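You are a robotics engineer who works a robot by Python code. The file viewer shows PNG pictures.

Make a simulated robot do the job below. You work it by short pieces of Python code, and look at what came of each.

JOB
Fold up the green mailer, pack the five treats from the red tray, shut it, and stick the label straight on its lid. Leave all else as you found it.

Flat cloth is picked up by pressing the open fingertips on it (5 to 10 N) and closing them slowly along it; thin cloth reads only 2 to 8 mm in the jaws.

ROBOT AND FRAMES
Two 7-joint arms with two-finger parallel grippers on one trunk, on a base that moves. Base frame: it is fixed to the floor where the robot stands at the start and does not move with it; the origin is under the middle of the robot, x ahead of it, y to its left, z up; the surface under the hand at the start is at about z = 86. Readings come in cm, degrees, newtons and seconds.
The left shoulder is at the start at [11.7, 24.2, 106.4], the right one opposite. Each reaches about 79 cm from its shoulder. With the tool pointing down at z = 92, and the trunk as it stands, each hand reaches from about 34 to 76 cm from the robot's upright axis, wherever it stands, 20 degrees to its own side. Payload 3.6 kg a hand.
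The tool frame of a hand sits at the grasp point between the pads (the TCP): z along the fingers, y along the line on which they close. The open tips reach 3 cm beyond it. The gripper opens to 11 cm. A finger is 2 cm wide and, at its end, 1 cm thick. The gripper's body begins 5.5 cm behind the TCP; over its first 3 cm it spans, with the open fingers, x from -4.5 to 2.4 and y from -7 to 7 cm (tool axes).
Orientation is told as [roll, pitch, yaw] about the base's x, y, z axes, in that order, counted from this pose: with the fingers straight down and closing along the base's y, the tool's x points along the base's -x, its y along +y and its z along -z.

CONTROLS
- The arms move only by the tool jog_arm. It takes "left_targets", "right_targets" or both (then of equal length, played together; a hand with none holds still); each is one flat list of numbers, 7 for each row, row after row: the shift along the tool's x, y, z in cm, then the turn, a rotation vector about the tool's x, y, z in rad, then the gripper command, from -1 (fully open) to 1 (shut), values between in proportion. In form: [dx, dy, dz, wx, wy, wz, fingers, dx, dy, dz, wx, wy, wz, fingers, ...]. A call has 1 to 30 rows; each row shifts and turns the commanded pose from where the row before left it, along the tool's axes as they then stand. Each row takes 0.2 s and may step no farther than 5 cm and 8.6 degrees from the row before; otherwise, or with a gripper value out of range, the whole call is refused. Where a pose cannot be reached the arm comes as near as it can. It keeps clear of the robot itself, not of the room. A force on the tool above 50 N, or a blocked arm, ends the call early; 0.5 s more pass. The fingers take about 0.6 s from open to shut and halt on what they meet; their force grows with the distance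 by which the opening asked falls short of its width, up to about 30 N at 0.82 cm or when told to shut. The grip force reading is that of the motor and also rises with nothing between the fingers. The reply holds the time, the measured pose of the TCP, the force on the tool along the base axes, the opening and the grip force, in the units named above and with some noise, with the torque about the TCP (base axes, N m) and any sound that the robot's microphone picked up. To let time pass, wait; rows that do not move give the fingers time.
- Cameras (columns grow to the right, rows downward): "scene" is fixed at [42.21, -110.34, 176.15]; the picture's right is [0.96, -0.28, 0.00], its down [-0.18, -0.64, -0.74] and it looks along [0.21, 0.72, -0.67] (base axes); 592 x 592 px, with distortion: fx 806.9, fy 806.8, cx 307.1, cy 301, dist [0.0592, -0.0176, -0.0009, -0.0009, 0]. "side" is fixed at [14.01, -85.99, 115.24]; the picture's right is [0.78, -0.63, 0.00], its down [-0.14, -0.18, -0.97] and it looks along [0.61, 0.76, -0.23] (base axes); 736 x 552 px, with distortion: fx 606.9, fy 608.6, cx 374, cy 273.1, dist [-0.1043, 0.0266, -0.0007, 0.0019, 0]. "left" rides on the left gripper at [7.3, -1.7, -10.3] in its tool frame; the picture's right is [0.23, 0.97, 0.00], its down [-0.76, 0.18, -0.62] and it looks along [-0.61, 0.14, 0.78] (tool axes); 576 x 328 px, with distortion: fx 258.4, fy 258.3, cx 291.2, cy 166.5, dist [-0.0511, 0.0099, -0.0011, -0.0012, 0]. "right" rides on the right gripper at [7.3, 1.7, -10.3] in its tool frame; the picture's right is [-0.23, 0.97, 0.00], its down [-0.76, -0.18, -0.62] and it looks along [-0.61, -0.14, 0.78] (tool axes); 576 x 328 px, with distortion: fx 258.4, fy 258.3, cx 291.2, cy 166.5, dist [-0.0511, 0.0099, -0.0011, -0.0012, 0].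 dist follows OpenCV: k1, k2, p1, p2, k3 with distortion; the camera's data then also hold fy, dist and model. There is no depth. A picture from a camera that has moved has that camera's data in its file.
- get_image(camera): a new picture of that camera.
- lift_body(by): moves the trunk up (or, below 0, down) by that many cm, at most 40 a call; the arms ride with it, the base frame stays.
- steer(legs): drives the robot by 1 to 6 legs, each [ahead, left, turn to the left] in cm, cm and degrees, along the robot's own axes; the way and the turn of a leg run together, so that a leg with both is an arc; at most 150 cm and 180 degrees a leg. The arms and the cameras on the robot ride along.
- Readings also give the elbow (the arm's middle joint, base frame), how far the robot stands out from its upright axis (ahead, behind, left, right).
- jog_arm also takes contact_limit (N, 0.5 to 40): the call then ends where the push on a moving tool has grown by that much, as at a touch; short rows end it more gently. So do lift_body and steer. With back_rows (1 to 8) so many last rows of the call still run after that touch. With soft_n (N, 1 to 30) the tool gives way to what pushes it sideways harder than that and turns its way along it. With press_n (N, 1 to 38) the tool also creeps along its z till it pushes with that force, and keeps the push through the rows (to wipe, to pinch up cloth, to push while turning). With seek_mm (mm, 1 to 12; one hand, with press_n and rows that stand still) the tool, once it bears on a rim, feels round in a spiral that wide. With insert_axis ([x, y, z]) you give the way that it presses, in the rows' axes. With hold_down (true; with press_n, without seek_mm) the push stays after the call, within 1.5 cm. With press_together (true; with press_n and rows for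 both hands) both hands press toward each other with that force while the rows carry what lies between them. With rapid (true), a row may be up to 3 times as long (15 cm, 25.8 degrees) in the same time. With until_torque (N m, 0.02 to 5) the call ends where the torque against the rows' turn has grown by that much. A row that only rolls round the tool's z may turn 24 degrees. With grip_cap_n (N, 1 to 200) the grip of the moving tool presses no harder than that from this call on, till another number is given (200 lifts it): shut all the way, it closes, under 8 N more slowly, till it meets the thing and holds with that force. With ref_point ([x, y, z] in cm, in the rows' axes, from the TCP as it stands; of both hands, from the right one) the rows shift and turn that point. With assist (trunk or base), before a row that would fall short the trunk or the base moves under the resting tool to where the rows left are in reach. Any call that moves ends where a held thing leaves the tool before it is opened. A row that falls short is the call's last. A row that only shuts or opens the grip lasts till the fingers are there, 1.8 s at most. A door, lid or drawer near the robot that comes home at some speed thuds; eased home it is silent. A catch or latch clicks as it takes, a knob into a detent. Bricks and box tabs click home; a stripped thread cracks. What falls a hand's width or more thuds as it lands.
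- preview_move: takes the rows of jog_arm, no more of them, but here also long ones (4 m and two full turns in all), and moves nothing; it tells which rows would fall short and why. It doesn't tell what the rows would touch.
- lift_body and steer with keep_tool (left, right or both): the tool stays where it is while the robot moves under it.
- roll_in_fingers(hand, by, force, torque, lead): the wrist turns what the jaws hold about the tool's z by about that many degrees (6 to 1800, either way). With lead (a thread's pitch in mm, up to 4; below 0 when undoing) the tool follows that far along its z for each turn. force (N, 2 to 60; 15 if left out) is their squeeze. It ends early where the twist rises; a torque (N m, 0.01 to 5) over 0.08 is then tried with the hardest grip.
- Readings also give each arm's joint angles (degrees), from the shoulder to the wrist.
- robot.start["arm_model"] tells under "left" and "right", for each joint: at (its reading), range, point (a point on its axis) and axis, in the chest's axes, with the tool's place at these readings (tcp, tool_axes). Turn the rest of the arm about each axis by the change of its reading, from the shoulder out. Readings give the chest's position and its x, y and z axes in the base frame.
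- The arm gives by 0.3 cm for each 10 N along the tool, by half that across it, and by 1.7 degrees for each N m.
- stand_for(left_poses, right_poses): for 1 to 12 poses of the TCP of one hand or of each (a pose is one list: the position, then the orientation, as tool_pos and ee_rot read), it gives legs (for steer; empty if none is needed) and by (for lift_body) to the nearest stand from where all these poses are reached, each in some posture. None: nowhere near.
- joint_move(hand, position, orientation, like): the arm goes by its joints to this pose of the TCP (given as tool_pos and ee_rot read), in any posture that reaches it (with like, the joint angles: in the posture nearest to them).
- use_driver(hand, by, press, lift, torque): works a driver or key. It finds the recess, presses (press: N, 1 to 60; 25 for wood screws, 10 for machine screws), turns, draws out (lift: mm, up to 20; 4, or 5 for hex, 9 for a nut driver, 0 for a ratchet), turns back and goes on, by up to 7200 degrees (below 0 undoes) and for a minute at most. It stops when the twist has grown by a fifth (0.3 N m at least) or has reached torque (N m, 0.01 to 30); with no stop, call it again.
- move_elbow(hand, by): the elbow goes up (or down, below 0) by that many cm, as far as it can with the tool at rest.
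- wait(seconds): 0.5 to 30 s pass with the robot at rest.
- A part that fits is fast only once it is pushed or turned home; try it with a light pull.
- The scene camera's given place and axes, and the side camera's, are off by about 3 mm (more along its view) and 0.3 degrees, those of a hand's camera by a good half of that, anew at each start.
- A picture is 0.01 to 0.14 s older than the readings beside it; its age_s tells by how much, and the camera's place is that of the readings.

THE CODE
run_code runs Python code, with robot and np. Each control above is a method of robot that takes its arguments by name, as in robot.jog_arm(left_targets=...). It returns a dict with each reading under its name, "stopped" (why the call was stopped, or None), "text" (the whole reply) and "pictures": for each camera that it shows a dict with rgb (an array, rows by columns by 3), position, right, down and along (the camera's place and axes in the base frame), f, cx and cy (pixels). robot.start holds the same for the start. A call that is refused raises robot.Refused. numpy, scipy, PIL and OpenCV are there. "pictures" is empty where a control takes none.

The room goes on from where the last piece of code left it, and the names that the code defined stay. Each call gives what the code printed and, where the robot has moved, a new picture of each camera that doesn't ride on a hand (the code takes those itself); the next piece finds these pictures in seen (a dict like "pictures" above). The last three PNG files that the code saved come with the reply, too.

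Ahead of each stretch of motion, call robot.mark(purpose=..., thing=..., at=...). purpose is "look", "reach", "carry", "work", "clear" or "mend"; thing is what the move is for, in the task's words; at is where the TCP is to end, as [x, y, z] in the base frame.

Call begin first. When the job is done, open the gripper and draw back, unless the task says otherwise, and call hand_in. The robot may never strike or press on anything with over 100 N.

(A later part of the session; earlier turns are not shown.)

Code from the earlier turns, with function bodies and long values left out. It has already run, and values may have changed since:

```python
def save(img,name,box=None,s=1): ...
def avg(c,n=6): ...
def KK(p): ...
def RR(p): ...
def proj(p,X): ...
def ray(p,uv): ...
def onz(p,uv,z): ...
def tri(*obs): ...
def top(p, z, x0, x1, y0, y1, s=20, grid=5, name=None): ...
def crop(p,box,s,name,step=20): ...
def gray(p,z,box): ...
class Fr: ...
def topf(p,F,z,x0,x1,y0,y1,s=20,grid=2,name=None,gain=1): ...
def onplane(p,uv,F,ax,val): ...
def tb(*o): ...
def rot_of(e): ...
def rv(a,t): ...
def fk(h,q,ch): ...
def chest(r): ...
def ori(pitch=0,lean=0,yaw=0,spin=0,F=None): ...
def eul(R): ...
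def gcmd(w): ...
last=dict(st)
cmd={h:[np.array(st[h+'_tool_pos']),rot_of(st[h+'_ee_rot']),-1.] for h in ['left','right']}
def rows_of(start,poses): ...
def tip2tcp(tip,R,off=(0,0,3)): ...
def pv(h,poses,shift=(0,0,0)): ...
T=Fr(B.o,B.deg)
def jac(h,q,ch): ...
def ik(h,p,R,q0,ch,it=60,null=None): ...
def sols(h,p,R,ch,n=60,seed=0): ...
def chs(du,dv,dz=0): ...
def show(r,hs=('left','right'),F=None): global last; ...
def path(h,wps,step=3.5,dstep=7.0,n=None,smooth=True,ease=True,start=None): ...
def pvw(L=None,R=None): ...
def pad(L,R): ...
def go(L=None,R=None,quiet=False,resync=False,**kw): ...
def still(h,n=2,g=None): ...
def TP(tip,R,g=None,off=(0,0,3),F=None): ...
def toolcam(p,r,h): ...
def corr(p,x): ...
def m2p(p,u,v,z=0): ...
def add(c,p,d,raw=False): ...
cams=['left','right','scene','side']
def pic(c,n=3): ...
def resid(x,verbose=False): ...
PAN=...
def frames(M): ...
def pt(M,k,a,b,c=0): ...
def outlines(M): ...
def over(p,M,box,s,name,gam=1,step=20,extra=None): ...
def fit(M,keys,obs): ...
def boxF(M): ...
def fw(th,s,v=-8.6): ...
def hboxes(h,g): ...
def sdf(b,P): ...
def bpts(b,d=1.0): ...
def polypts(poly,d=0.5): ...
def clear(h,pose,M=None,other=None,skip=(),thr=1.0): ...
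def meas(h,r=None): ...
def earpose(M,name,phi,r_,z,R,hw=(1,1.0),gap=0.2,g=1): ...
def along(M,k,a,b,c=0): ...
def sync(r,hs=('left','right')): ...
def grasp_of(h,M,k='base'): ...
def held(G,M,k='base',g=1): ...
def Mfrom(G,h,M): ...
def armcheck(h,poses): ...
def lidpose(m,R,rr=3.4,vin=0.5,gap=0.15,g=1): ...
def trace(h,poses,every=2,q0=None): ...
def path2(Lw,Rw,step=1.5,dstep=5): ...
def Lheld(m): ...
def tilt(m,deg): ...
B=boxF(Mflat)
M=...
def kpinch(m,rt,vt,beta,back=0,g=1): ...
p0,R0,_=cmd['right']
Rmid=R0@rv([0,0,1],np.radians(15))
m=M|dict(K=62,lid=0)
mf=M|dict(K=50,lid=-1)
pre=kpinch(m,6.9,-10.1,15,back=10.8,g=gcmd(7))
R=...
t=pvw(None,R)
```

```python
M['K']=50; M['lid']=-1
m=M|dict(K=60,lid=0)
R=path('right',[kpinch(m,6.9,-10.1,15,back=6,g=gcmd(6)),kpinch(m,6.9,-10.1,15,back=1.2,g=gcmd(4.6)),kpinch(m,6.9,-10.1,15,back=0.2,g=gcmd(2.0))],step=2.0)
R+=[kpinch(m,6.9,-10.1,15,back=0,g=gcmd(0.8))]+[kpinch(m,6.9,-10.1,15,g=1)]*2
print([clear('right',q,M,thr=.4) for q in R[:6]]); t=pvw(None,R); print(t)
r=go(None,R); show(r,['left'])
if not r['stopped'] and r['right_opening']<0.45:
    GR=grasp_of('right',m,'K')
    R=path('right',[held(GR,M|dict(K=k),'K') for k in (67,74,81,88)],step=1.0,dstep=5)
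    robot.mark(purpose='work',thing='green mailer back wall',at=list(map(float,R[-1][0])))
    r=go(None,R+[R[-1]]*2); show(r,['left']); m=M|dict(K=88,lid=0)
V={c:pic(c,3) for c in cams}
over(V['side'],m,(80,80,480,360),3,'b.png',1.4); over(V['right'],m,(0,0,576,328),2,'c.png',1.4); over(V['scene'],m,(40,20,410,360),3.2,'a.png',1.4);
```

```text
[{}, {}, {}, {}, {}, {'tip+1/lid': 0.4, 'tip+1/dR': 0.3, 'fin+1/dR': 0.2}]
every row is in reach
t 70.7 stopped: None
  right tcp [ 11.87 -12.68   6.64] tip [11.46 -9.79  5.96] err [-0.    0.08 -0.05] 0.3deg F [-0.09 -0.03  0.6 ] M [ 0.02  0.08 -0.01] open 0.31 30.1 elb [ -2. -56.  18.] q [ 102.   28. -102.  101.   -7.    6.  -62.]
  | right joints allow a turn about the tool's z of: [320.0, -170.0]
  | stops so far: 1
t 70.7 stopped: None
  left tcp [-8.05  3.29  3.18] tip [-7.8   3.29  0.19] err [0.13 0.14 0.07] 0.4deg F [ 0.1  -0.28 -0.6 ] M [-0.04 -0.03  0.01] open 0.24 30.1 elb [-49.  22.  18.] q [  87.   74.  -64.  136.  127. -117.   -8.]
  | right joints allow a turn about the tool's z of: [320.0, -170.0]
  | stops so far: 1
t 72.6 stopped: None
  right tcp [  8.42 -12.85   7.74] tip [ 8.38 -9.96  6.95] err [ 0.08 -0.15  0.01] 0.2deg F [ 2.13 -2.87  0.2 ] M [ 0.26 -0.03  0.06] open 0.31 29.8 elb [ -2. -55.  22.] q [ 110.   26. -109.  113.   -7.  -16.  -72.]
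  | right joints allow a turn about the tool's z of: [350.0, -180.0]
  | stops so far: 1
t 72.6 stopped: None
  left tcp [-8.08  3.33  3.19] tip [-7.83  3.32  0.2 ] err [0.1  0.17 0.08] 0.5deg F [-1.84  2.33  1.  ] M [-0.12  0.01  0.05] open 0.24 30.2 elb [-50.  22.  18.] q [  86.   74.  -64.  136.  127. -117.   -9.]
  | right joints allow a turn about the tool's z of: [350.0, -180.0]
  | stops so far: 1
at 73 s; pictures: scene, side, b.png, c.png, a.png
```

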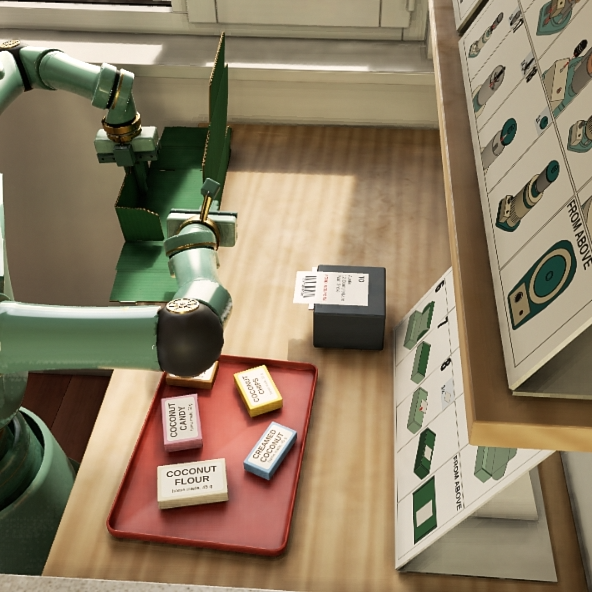

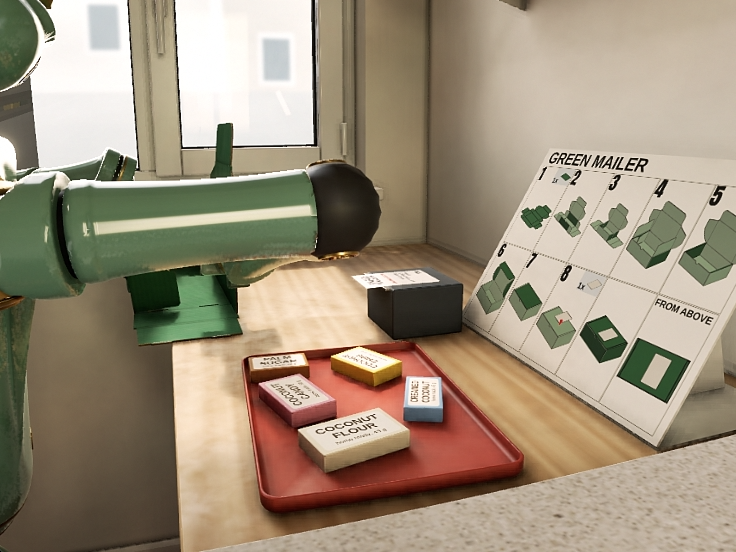

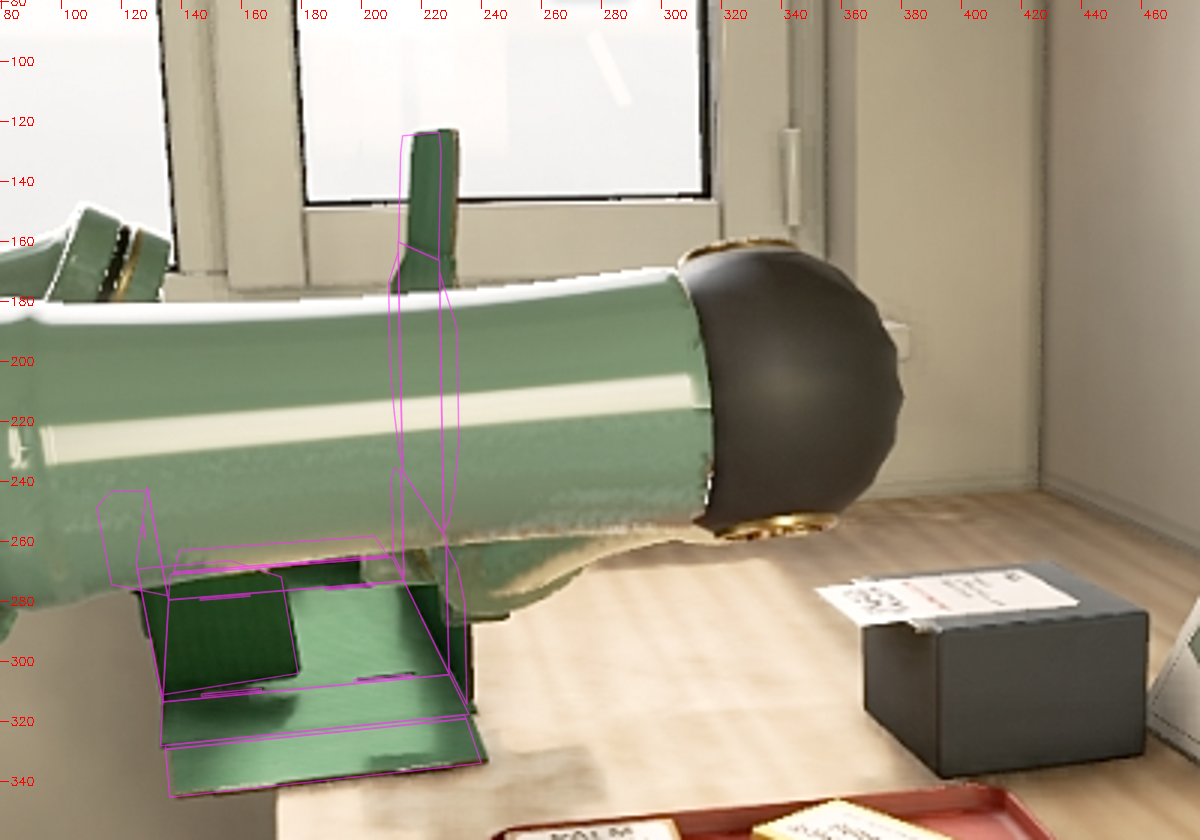

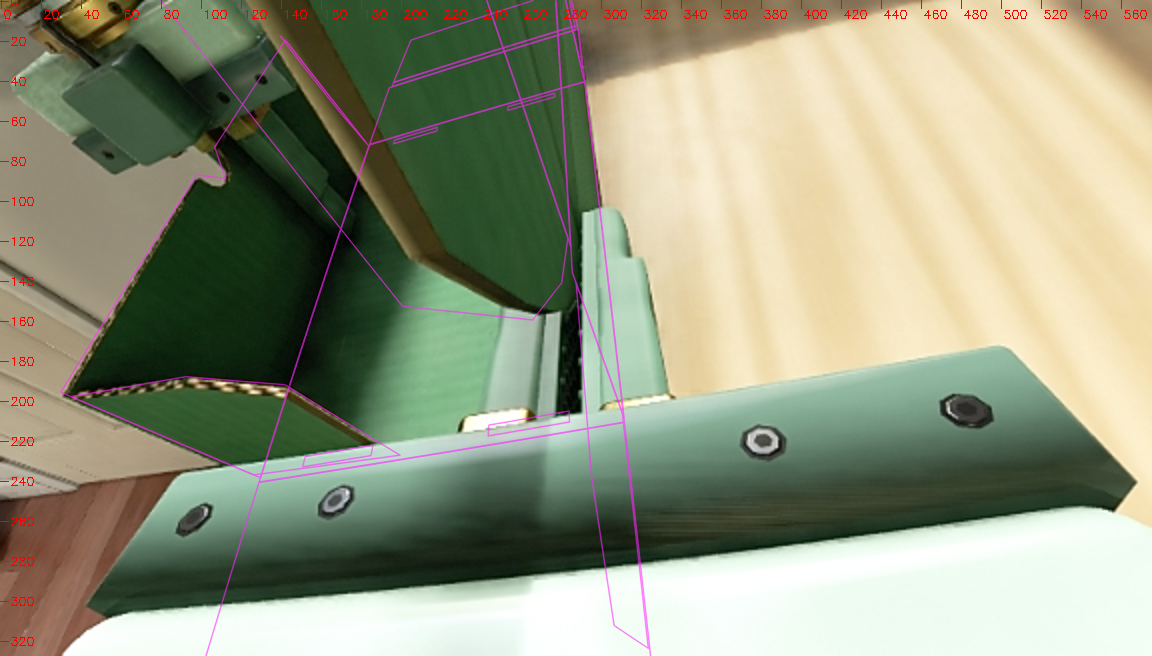

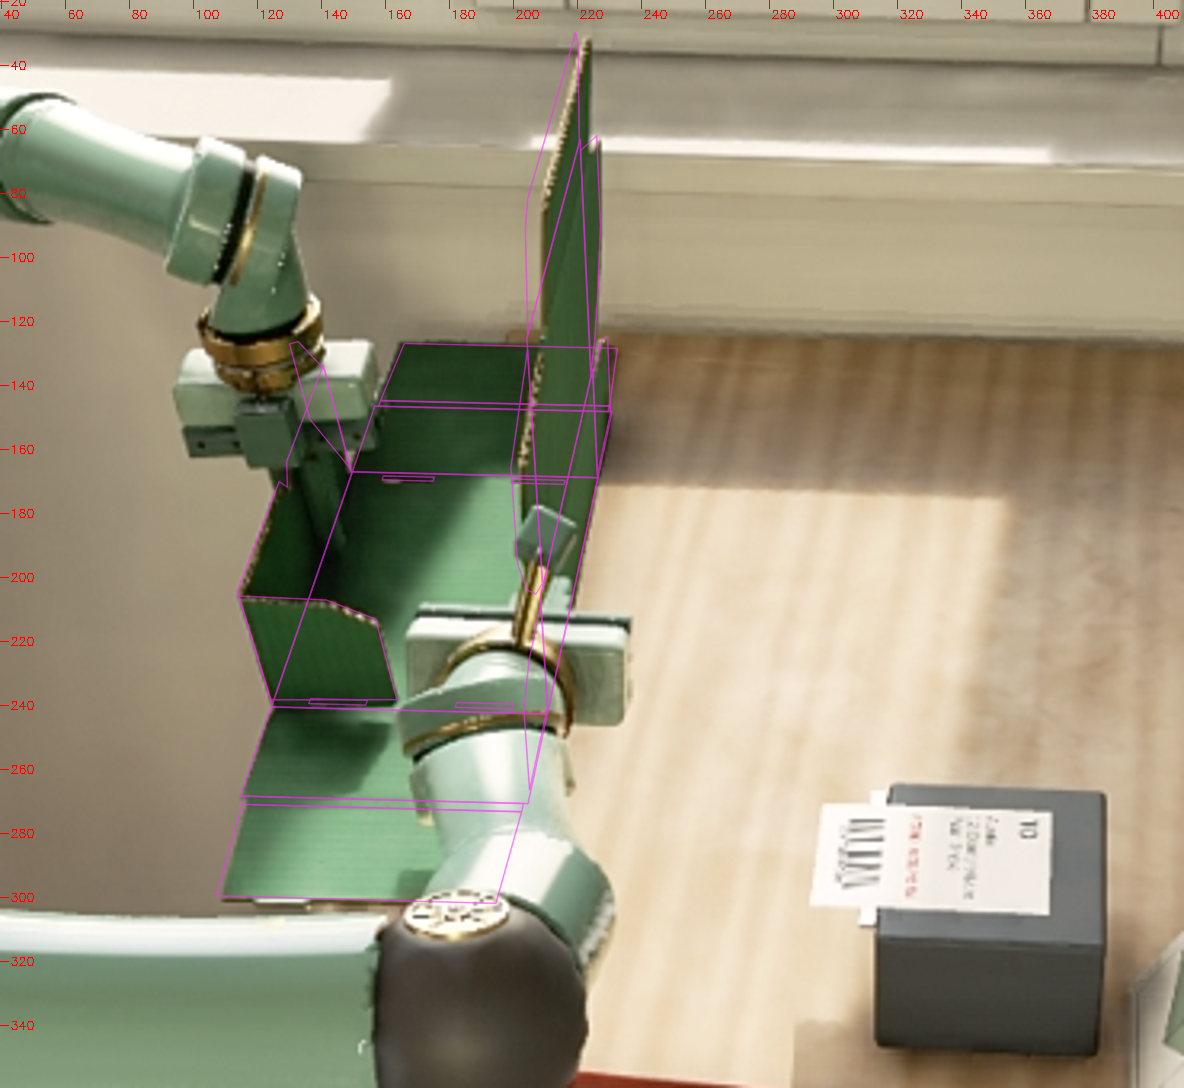

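```python
M=M|dict(K=87,lid=0,tuck=-1,F=85)
GR=grasp_of('right',M,'K')
M2=M|dict(u=-14.3,v=-5.5,yaw=0,F=82.5); B=boxF(M2)
def fpose(m,name,phi,r_,h_,R,g,c=(0,6,3),hw=(1,.5),gap=0.27):
    """a fingertip (tool point c) on the outer side of a flap, r_ out from its crease, h_ along it"""
    o,Q=frames(m|{name:phi})[name]; sg=np.sign(PAN[name][3][2][1]) if name[0] in 'ed' else 1
    n=-Q[:,2]; p=o+Q@np.array([r_,sg*h_,0])+n*(gap+abs(n@R[:,0])*hw[0]+abs(n@R[:,1])*hw[1])
    return (p-R@np.array(c,float),R,g)
ors=[(-12,6.3,ori(3,-20,0,-90)),(0,6.2,ori(3,-20,0,-88)),(25,5.8,ori(5,-17,0,-68)),(55,5.6,ori(8,-12,0,-42)),(85,5.6,ori(12,-6,0,-16)),(115,5.6,ori(17,-2,0,-3)),(145,5.6,ori(23,0,0,3)),(174,5.6,ori(27,0,0,6))]
planK=[]
for ph,r_,Q in ors:
    ps=fpose(M2,'eKL',ph,r_,1.5,Q,-1); planK.append(ps)
    print(ph,B.l(ps[0]+Q@[0,6,3]),B.l(ps[0]+Q@[0,-6,3]),clear('left',ps,M2|dict(eKL=max(ph,0)),held(GR,M2,'K'),thr=1.2))
```

```text
-12 [10.15 18.02  1.48] [-1.84 17.8   0.89] {'fin+1/eKL': 1.1, 'tip-1/WL': 0.5, 'tip-1/table': 0.6, 'tip+1/table': 1.2}
0 [ 8.71 18.25  1.56] [-3.26 17.64  1.11] {'tip+1/eKL': -0.1, 'fin+1/eKL': -0.3, 'tip-1/WL': 0.8, 'tip-1/table': 0.8}
25 [ 6.22 17.65  1.69] [-4.86 13.07  2.07] {'tip+1/eKL': 0.2, 'fin+1/eKL': 0.2}
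55 [ 3.85 15.98  1.81] [-4.11  7.02  2.57] {'tip+1/eKL': 0.2, 'fin+1/eKL': 0.3}
85 [ 2.44 13.47  1.89] [-0.8   1.92  2.41] {'tip+1/eKL': 0.2, 'fin+1/eKL': 0.4}
115 [ 2.38 10.72  1.89] [ 1.78 -1.26  2.12] {'tip+1/eKL': 0.2, 'fin+1/eKL': 0.7}
145 [3.67 8.2  1.82] [ 4.25 -3.79  2.07] {'tip+1/eKL': 0.2, 'fin+1/eKL': 1.1}
174 [6.14 6.61 1.69] [ 7.26 -5.33  2.26] {'tip-1/K': 0.1, 'fin-1/K': 1.1, 'tip+1/K': 1.0, 'tip+1/eKL': 0.2}
at 73 s; pictures: none, as the robot has not moved
```

```python
ors=[(-12,6.3,ori(0,-20,0,-90)),(0,6.2,ori(0,-20,0,-88)),(25,5.8,ori(5,-17,0,-68)),(55,5.6,ori(8,-12,0,-42)),(85,5.6,ori(12,-6,0,-17)),(115,5.6,ori(17,-2,0,-7)),(145,5.6,ori(23,0,0,-5)),(175,5.6,ori(27,0,0,-4))]
planK=[fpose(M2,'eKL',ph,r_,1.8,Q,-1) for ph,r_,Q in ors]
sync(last,['left']) if False else None
p0,R0,_=cmd['left']; s=planK[0]
La=[(p0,R0,gcmd(1.5)),(p0-0.8*R0[:,2],R0,gcmd(3))]
Lb=path('left',[(p0-5*R0[:,2],R0,gcmd(3.5)),(p0-9.8*R0[:,2]+B.R@np.array([0.7,1.0,0]),R0,gcmd(5)),(s[0]-10.5*s[1][:,2]+B.R@np.array([-4,0,0]),ori(2,-15,0,-90),-1),(s[0]-7*s[1][:,2],s[1],-1),s],step=2.6,start=list(La[-1]))
L=La+Lb
Rb=path('right',[held(GR,M2,'K')],n=7)
R=still('right',6)+Rb
L,R=pad(L,R)
for i,(a_,b_) in enumerate(zip(L,R)):
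    f=np.clip((i-5)/7,0,1); m={k:M[k]+(M2[k]-M[k])*f for k in M}
    c=clear('left',a_,m,b_,thr=1.0)
    if c: print(i,c)
print(len(L),armcheck('left',L+planK)); print(armcheck('right',R)); print(clear('right',R[-1],thr=2.5)); t=pvw(L,R); print(t)
```

```text
0 {'tip-1/base': 0.8, 'tip+1/base': 0.2, 'tip-1/F': 0.7, 'fin-1/F': 0.7, 'brk-1/F': 0.7, 'tip+1/F': 0.8, 'fin+1/F': 0.8, 'brk+1/F': 0.8, 'body/F': 0.7}
18 left elbow [-50.  18.  15.]..[-35.  22.  22.] clear (3.6, 'sill') ikerr 0.000 q [  93.   46.  -73.  128.   98. -106.   88.]
right elbow [ -3. -64.  22.]..[ -2. -55.  22.] clear (6.8, 'table') ikerr 0.000 q [ 111.   44. -111.  124.  -11.  -12.  -75.]
{}
every row is in reach
at 73 s; pictures: scene, side
```

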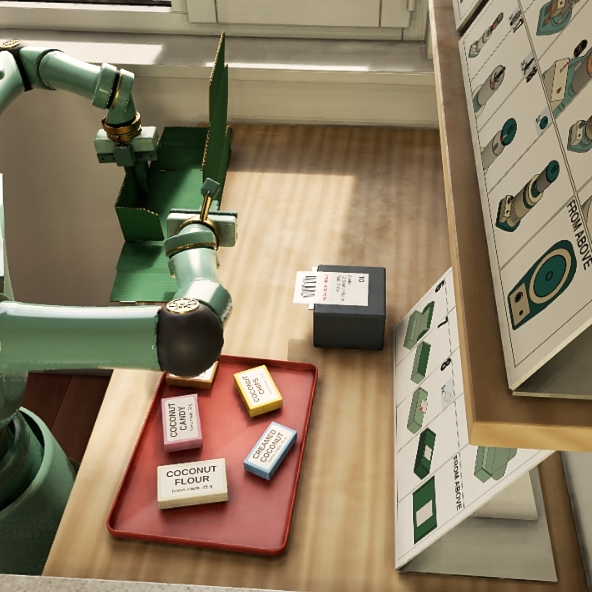

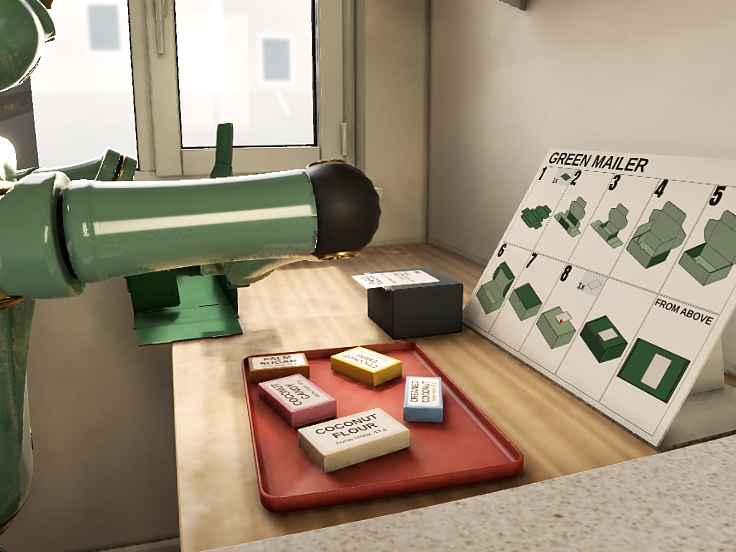

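```python
robot.mark(purpose='reach',thing='green mailer left back ear',at=list(map(float,L[-1][0])))
r=go(L[:15],R[:15]); M=M2
V={c:pic(c,3) for c in cams}; m=M
over(V['side'],m,(80,80,480,380),3,'b.png',1.4); over(V['left'],m,(0,0,576,328),2,'c.png',1.4); over(V['scene'],m,(40,20,410,380),3.0,'a.png',1.4);
```

```text
t 76.3 stopped: None
  left tcp [ 4.46 20.96 10.06] tip [ 4.45 19.92  7.25] err [0.1  0.06 0.07] 0.5deg F [0.25 0.2  0.9 ] M [ 0.03 -0.01  0.01] open 10.86 0.0 elb [-38.  20.  19.] q [  99.   51.  -65.   75.  153. -137.  -31.]
  right tcp [  8.38 -13.09   7.8 ] tip [  8.36 -10.19   7.01] err [ 0.04 -0.01  0.06] 0.1deg F [ 0.94  0.35 -0.5 ] M [ 0.3   0.07 -0.04] open 0.31 30.0 elb [ -3. -65.  21.] q [ 111.   44. -112.  124.  -12.  -12.  -74.]
  | left joints allow a turn about the tool's z of: [160.0, -230.0]
  | right joints allow a turn about the tool's z of: [340.0, -170.0]
  | stops so far: 1
at 76 s; pictures: scene, side, b.png, c.png, a.png
```

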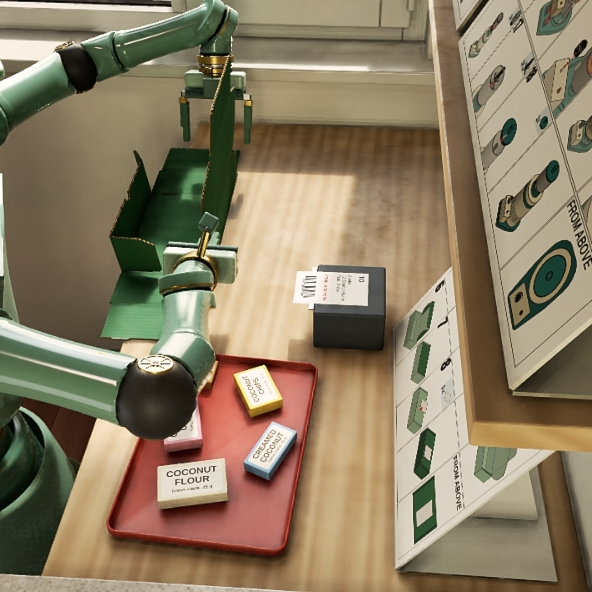

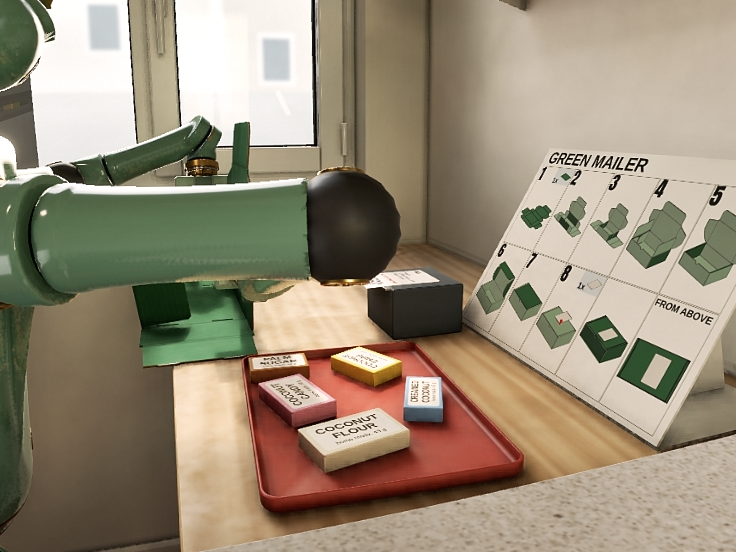

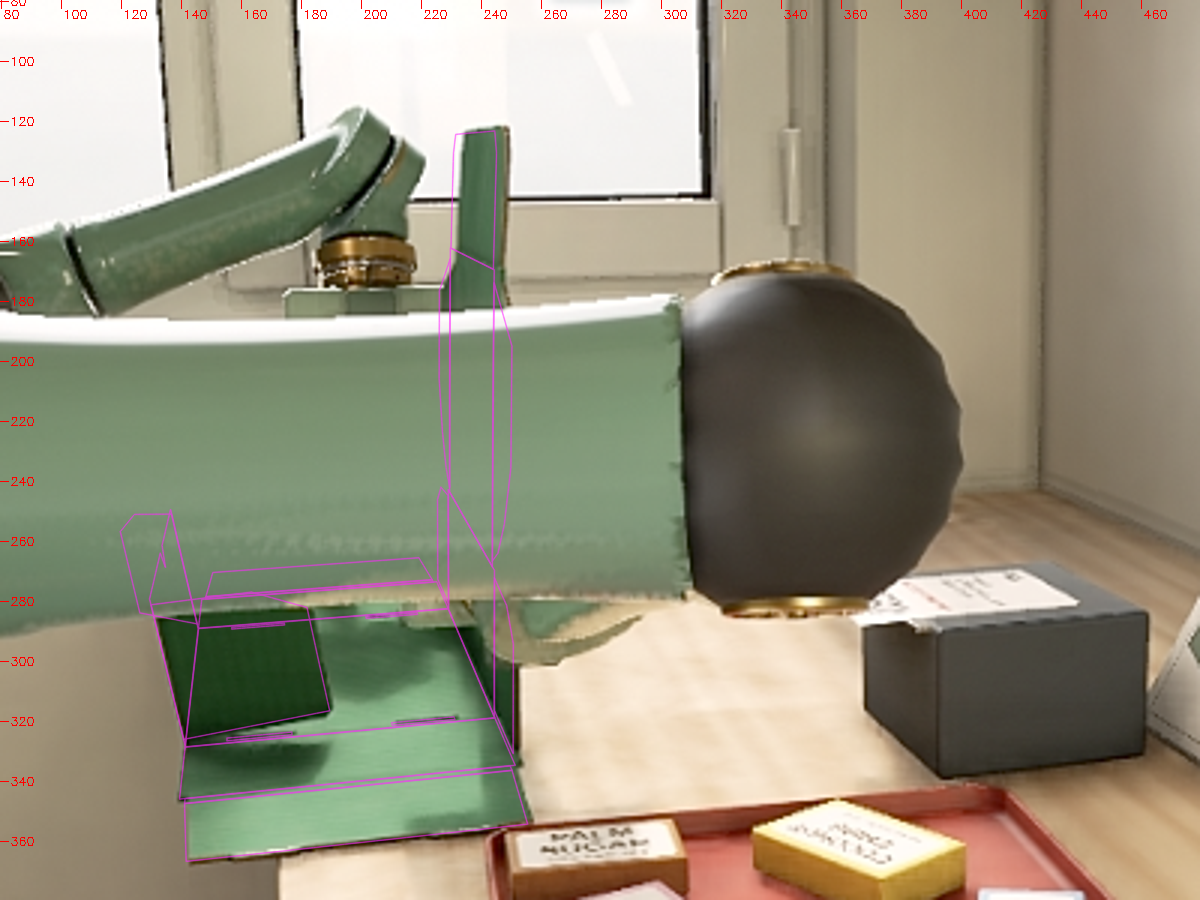

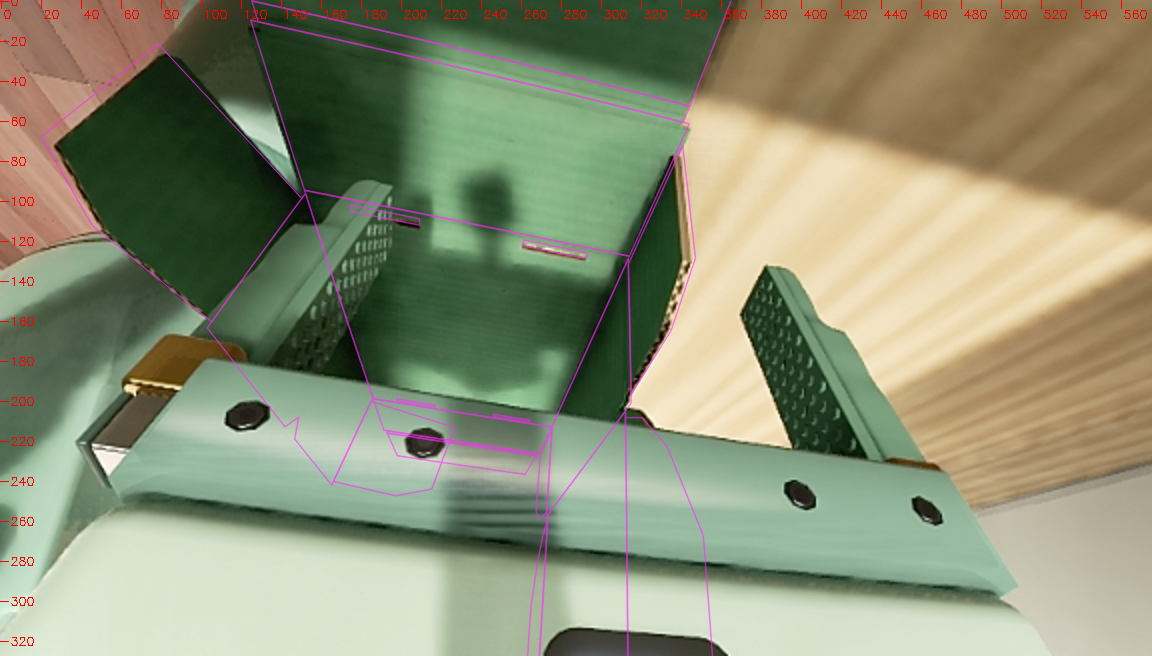

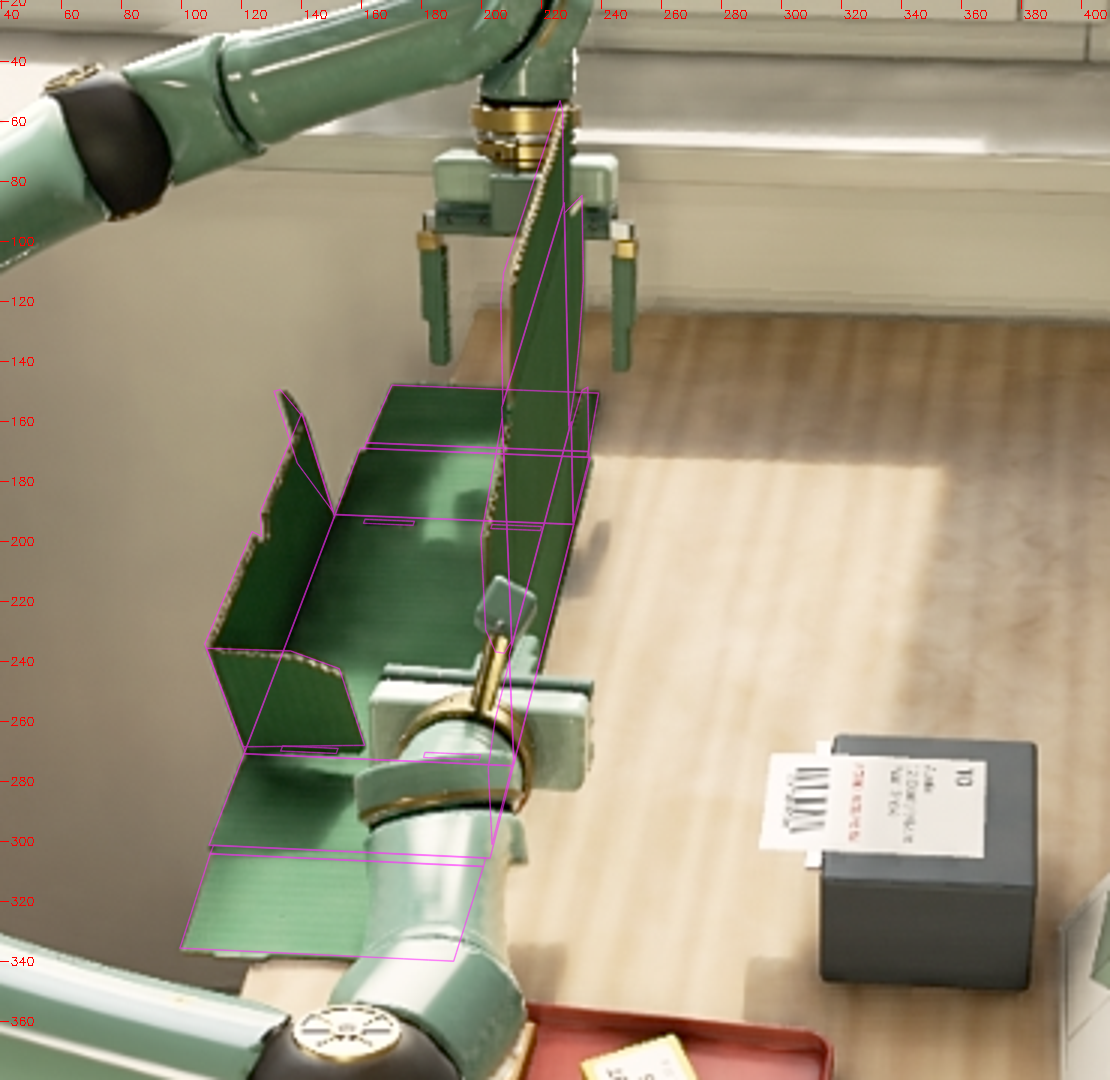

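```python
La=path('left',[planK[0]],step=2.2)
Lb=path('left',planK[1:],step=2.2,dstep=7.5,start=list(La[-1]))
L=La+Lb
t=pvw(L); print(len(L),t,armcheck('left',L))
if t.startswith('every'):
    robot.mark(purpose='work',thing='green mailer left back ear',at=list(map(float,L[-1][0])))
    r=go(L+[L[-1]]); show(r,['right'])
    V={c:pic(c,2) for c in cams}; m=M|dict(eKL=172)
    over(V['right'],m,(0,0,576,328),2,'b.png',1.4); over(V['left'],m,(0,0,576,328),2,'c.png',1.4); over(V['scene'],m,(40,20,410,380),3.0,'a.png',1.4);
```

```text
20 every row is in reach left elbow [-44.  18.  16.]..[-35.  22.  19.] clear (4.0, 'sill') ikerr 0.000 q [  96.   47.  -77.  128.   97. -102.   87.]
t 81.1 stopped: None
  left tcp [4.62 0.63 4.52] tip [5.98 0.61 1.85] err [0.04 0.04 0.05] 0.3deg F [-1.61 -0.27 -0.1 ] M [ 0.02 -0.    0.04] open 10.86 0.1 elb [-35.  19.  17.] q [  97.   47.  -78.  128.   97. -102.   88.]
  | left joints allow a turn about the tool's z of: [260.0, -80.0]
  | stops so far: 1
t 81.1 stopped: None
  right tcp [  8.36 -13.11   7.81] tip [  8.34 -10.21   7.03] err [ 0.01 -0.03  0.07] 0.3deg F [ 0.45 -0.37 -0.6 ] M [ 0.06  0.04 -0.06] open 0.31 30.1 elb [ -3. -65.  21.] q [ 111.   44. -112.  125.  -11.  -12.  -74.]
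  | left joints allow a turn about the tool's z of: [260.0, -80.0]
  | stops so far: 1
at 81 s; pictures: scene, side, b.png, c.png, a.png
```

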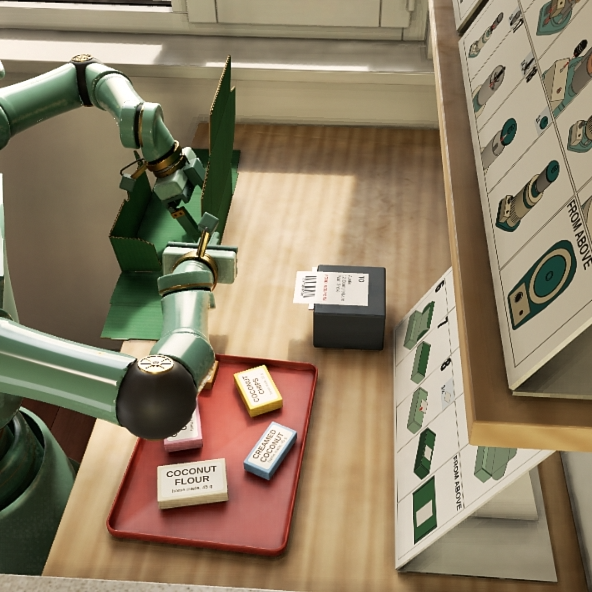

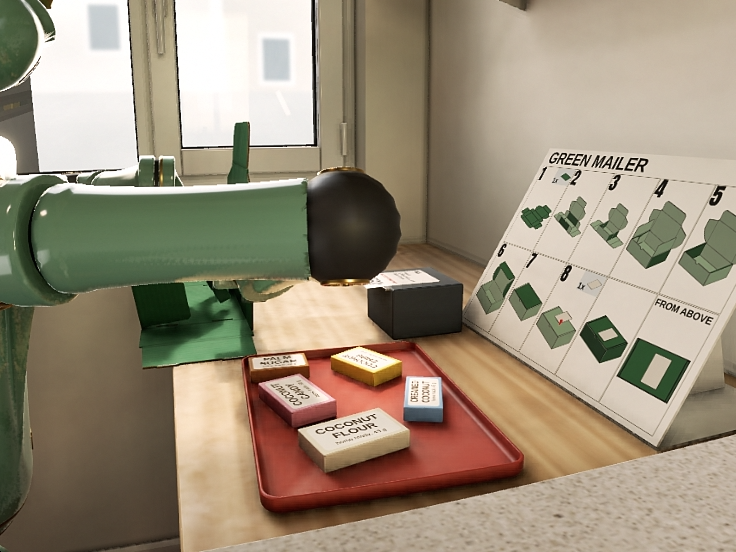

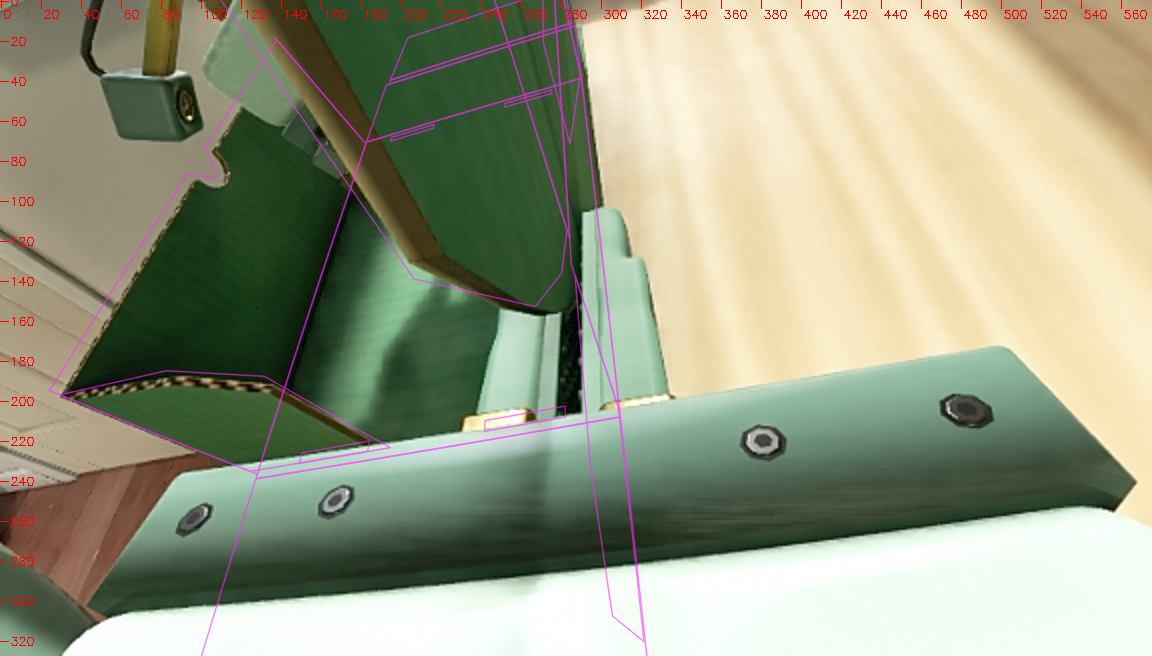

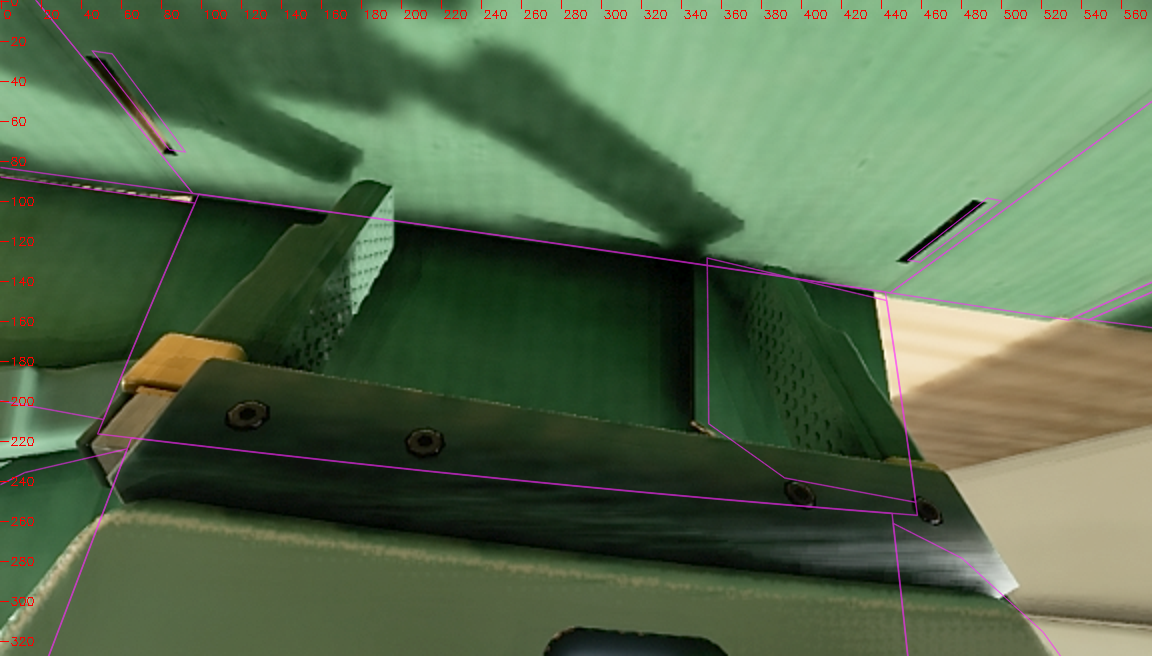

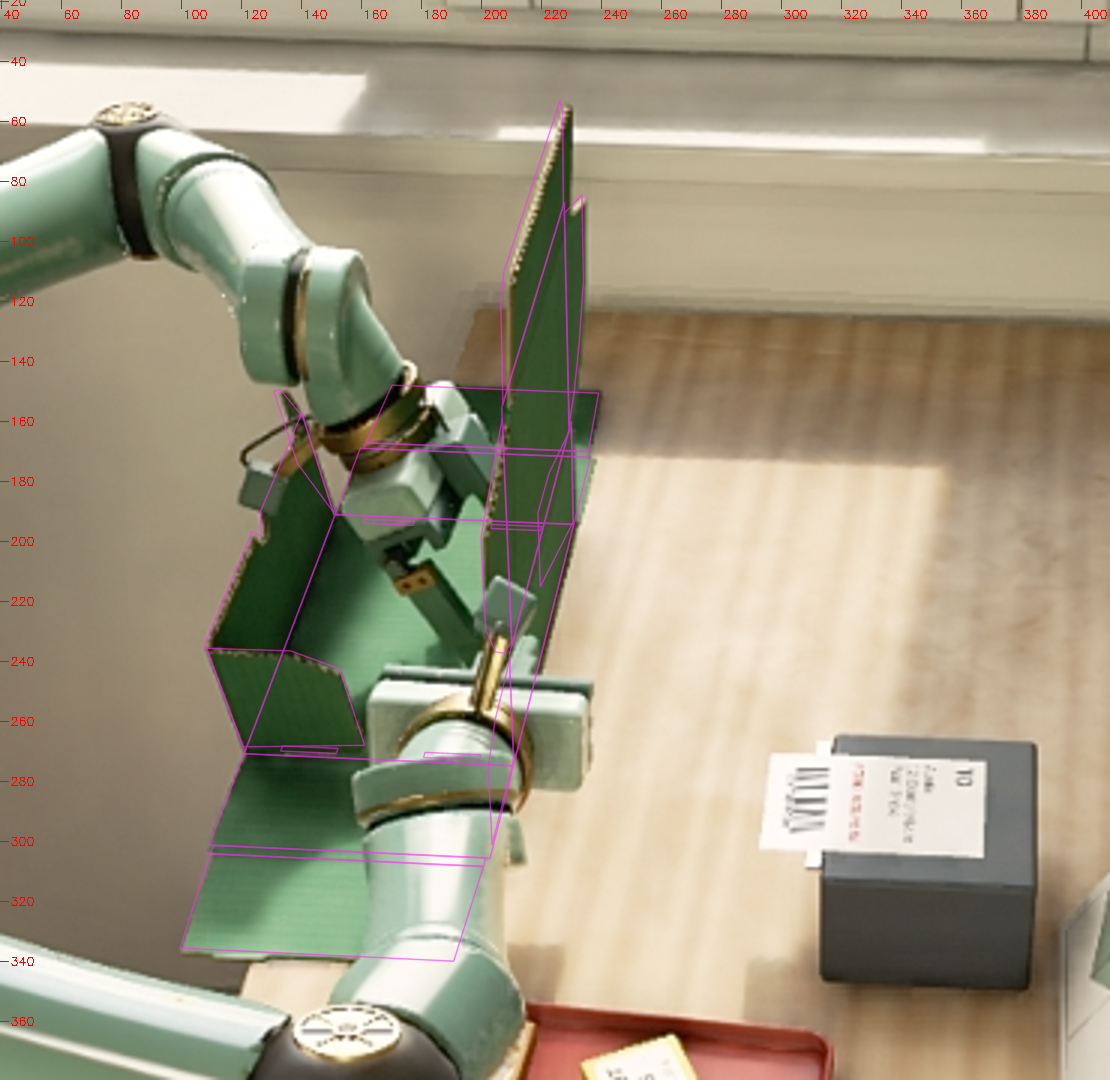

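```python
M=M|dict(v=-5.8,F=83.5,eKL=88); B=boxF(M)
ors=[(-46,ori(20,0,0)),(-10,ori(16,-3,0)),(20,ori(13,-8,-3)),(50,ori(10,-13,-6)),(80,ori(6,-15,-10)),(110,ori(3,-15,-12)),(140,ori(0,-13,-12)),(176,ori(0,-10,-10))]
planF=[fpose(M,'eFL',ph,5.7,1.1,Q,1,c=(0,0,3),hw=(1,1)) for ph,Q in ors]
for (ph,_),ps in zip(ors,planF): print(ph,B.l(ps[0]+3*ps[1][:,2]),clear('left',ps,M|{'eFL':max(ph,-31)},meas('right'),thr=.9,skip=('/eFL',)))
ret=[fpose(M,'eKL',140,6.2,3,ori(23,0,0,-4),-1),fpose(M,'eKL',100,6.8,6.0,ori(20,0,0,-3),-1),TP([-2,10,10.3],ori(20,0,0),-0.6),TP([-10,14,10],ori(20),0.7),TP([-14.2,14.8,6],ori(20),1),planF[0]]
La=path('left',ret,step=2.8)
for i,q in enumerate(La):
    c=clear('left',q,M|dict(eKL=172 if i<4 else 88),meas('right'),thr=.8)
    if c: print(i,c)
t=pvw(La); print(len(La),t,armcheck('left',La+planF))
```

```text
-46 [-13.2   14.81   0.6 ] {}
-10 [-10.34  17.42   0.92] {}
20 [-7.45 17.92  1.25] {}
50 [-4.69 16.98  1.57] {}
80 [-2.66 14.52  1.8 ] {}
110 [-2.19 11.39  1.85] {}
140 [-3.09  8.73  1.75] {}
176 [-6.14  6.47  1.4 ] {'tip-1/F': 0.8}
15 left hand would fall short: row 12, 13 (row 12: joint 4 at its end (1 is at the shoulder); short by 0.9 cm and 0.0 degrees; the last pose is in reach with the trunk moved by 5.0 cm; with assist the robot looks for a place from which the rows are in reach) left elbow [-62.  18.  14.]..[-36.  22.  35.] clear (5.2, 'sill') ikerr 0.039 q [ 155.   50. -144.  125.  138.  -70.   40.]
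at 81 s; pictures: scene, side
```

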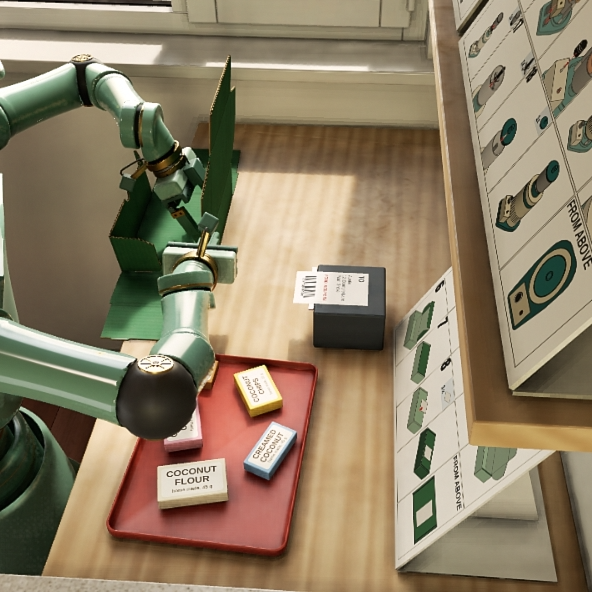

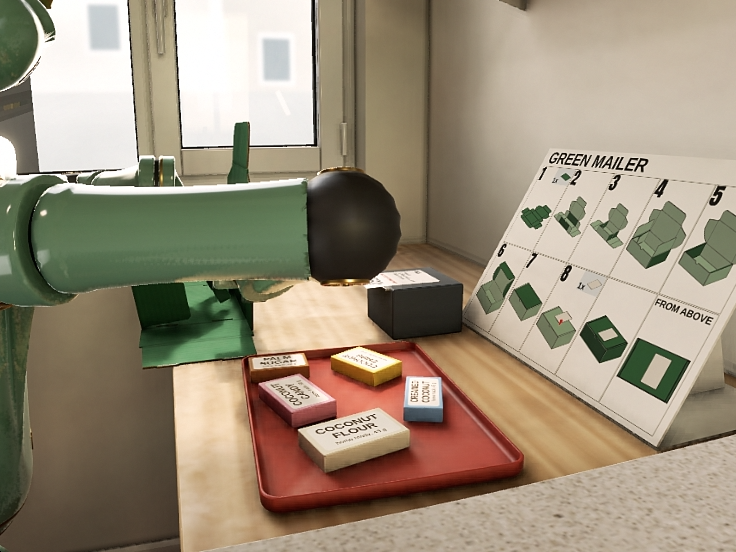

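```python
ors=[(-46,ori(7,-10,0)),(-10,ori(11,-10,0)),(20,ori(12,-11,-3)),(50,ori(10,-13,-6)),(80,ori(6,-15,-10)),(110,ori(3,-15,-12)),(140,ori(0,-13,-12)),(176,ori(0,-10,-10))]
planF=[fpose(M,'eFL',ph,5.6,1.2,Q,1,c=(0,0,3),hw=(1,1)) for ph,Q in ors]
ret=ret[:2]+[TP([-2,10,10.3],ori(16,-3,0),-0.6),TP([-10,13.5,10],ori(9,-8),0.7),TP([-13.9,14.2,6.3],ori(6,-10),1),planF[0]]
La=path('left',ret,step=2.8); Lb=path('left',planF[1:],step=1.7,start=list(La[-1]))
for i,q in enumerate(La):
    c=clear('left',q,M|dict(eKL=172 if i<4 else 88),meas('right'),thr=.8)
    if c: print(i,c)
t=pvw(La+Lb[:30-len(La)]); print(len(La),len(Lb),t); trace('left',La+Lb,3)
if t.startswith('every'):
    robot.mark(purpose='reach',thing='green mailer left front ear',at=list(map(float,La[-1][0])))
    r=go(La)
    V={c:pic(c,2) for c in ['scene','left']}; m=M
    over(V['left'],m,(0,0,576,328),2,'c.png',1.4); over(V['scene'],m,(40,80,300,380),3.5,'a.png',1.4);
```

```text
14 {'fin+1/eFL': 0.7}
15 16 every row is in reach
0 [-36.  19.  18.] [  98.   48.  -78.  130.  101. -103.   88.] 0.0
3 [-40.  21.  21.] [ 105.   57.  -75.  129.  118. -108.   83.] 0.0
6 [-46.  22.  23.] [ 111.   67.  -73.  125.  135. -113.   77.] 0.0
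9 [-53.  22.  22.] [ 112.   81.  -73.  128.  148. -118.   71.] 0.0
12 [-58.  21.  21.] [ 105.   90.  -77.  133.  139. -107.   59.] 0.0
15 [-58.  21.  21.] [101.  90. -81. 131. 129. -99.  52.] 0.0
18 [-56.  22.  20.] [101.  86. -81. 123. 128. -96.  45.] 0.0
21 [-50.  22.  20.] [ 102.   75.  -81.  114.  133. -100.   43.] 0.0
24 [-45.  22.  20.] [ 104.   66.  -83.  110.  139. -107.   48.] 0.0
27 [-42.  21.  21.] [ 107.   61.  -86.  115.  139. -109.   58.] 0.0
30 [-43.  22.  21.] [ 108.   63.  -87.  125.  136. -107.   66.] 0.0
t 84.5 stopped: None
  left tcp [-13.57  15.33   3.75] tip [-13.21  14.81   0.82] err [-0.06  0.08  0.11] 0.2deg F [-0.69 -0.15 -0.4 ] M [ 0.02 -0.    0.01] open 0.0 23.0 elb [-58.  21.  21.] q [ 100.   90.  -79.  133.  130. -100.   54.]
  | left joints allow a turn about the tool's z of: [220.0, -110.0]
  | stops so far: 1
at 84 s; pictures: scene, side, c.png, a.png
```

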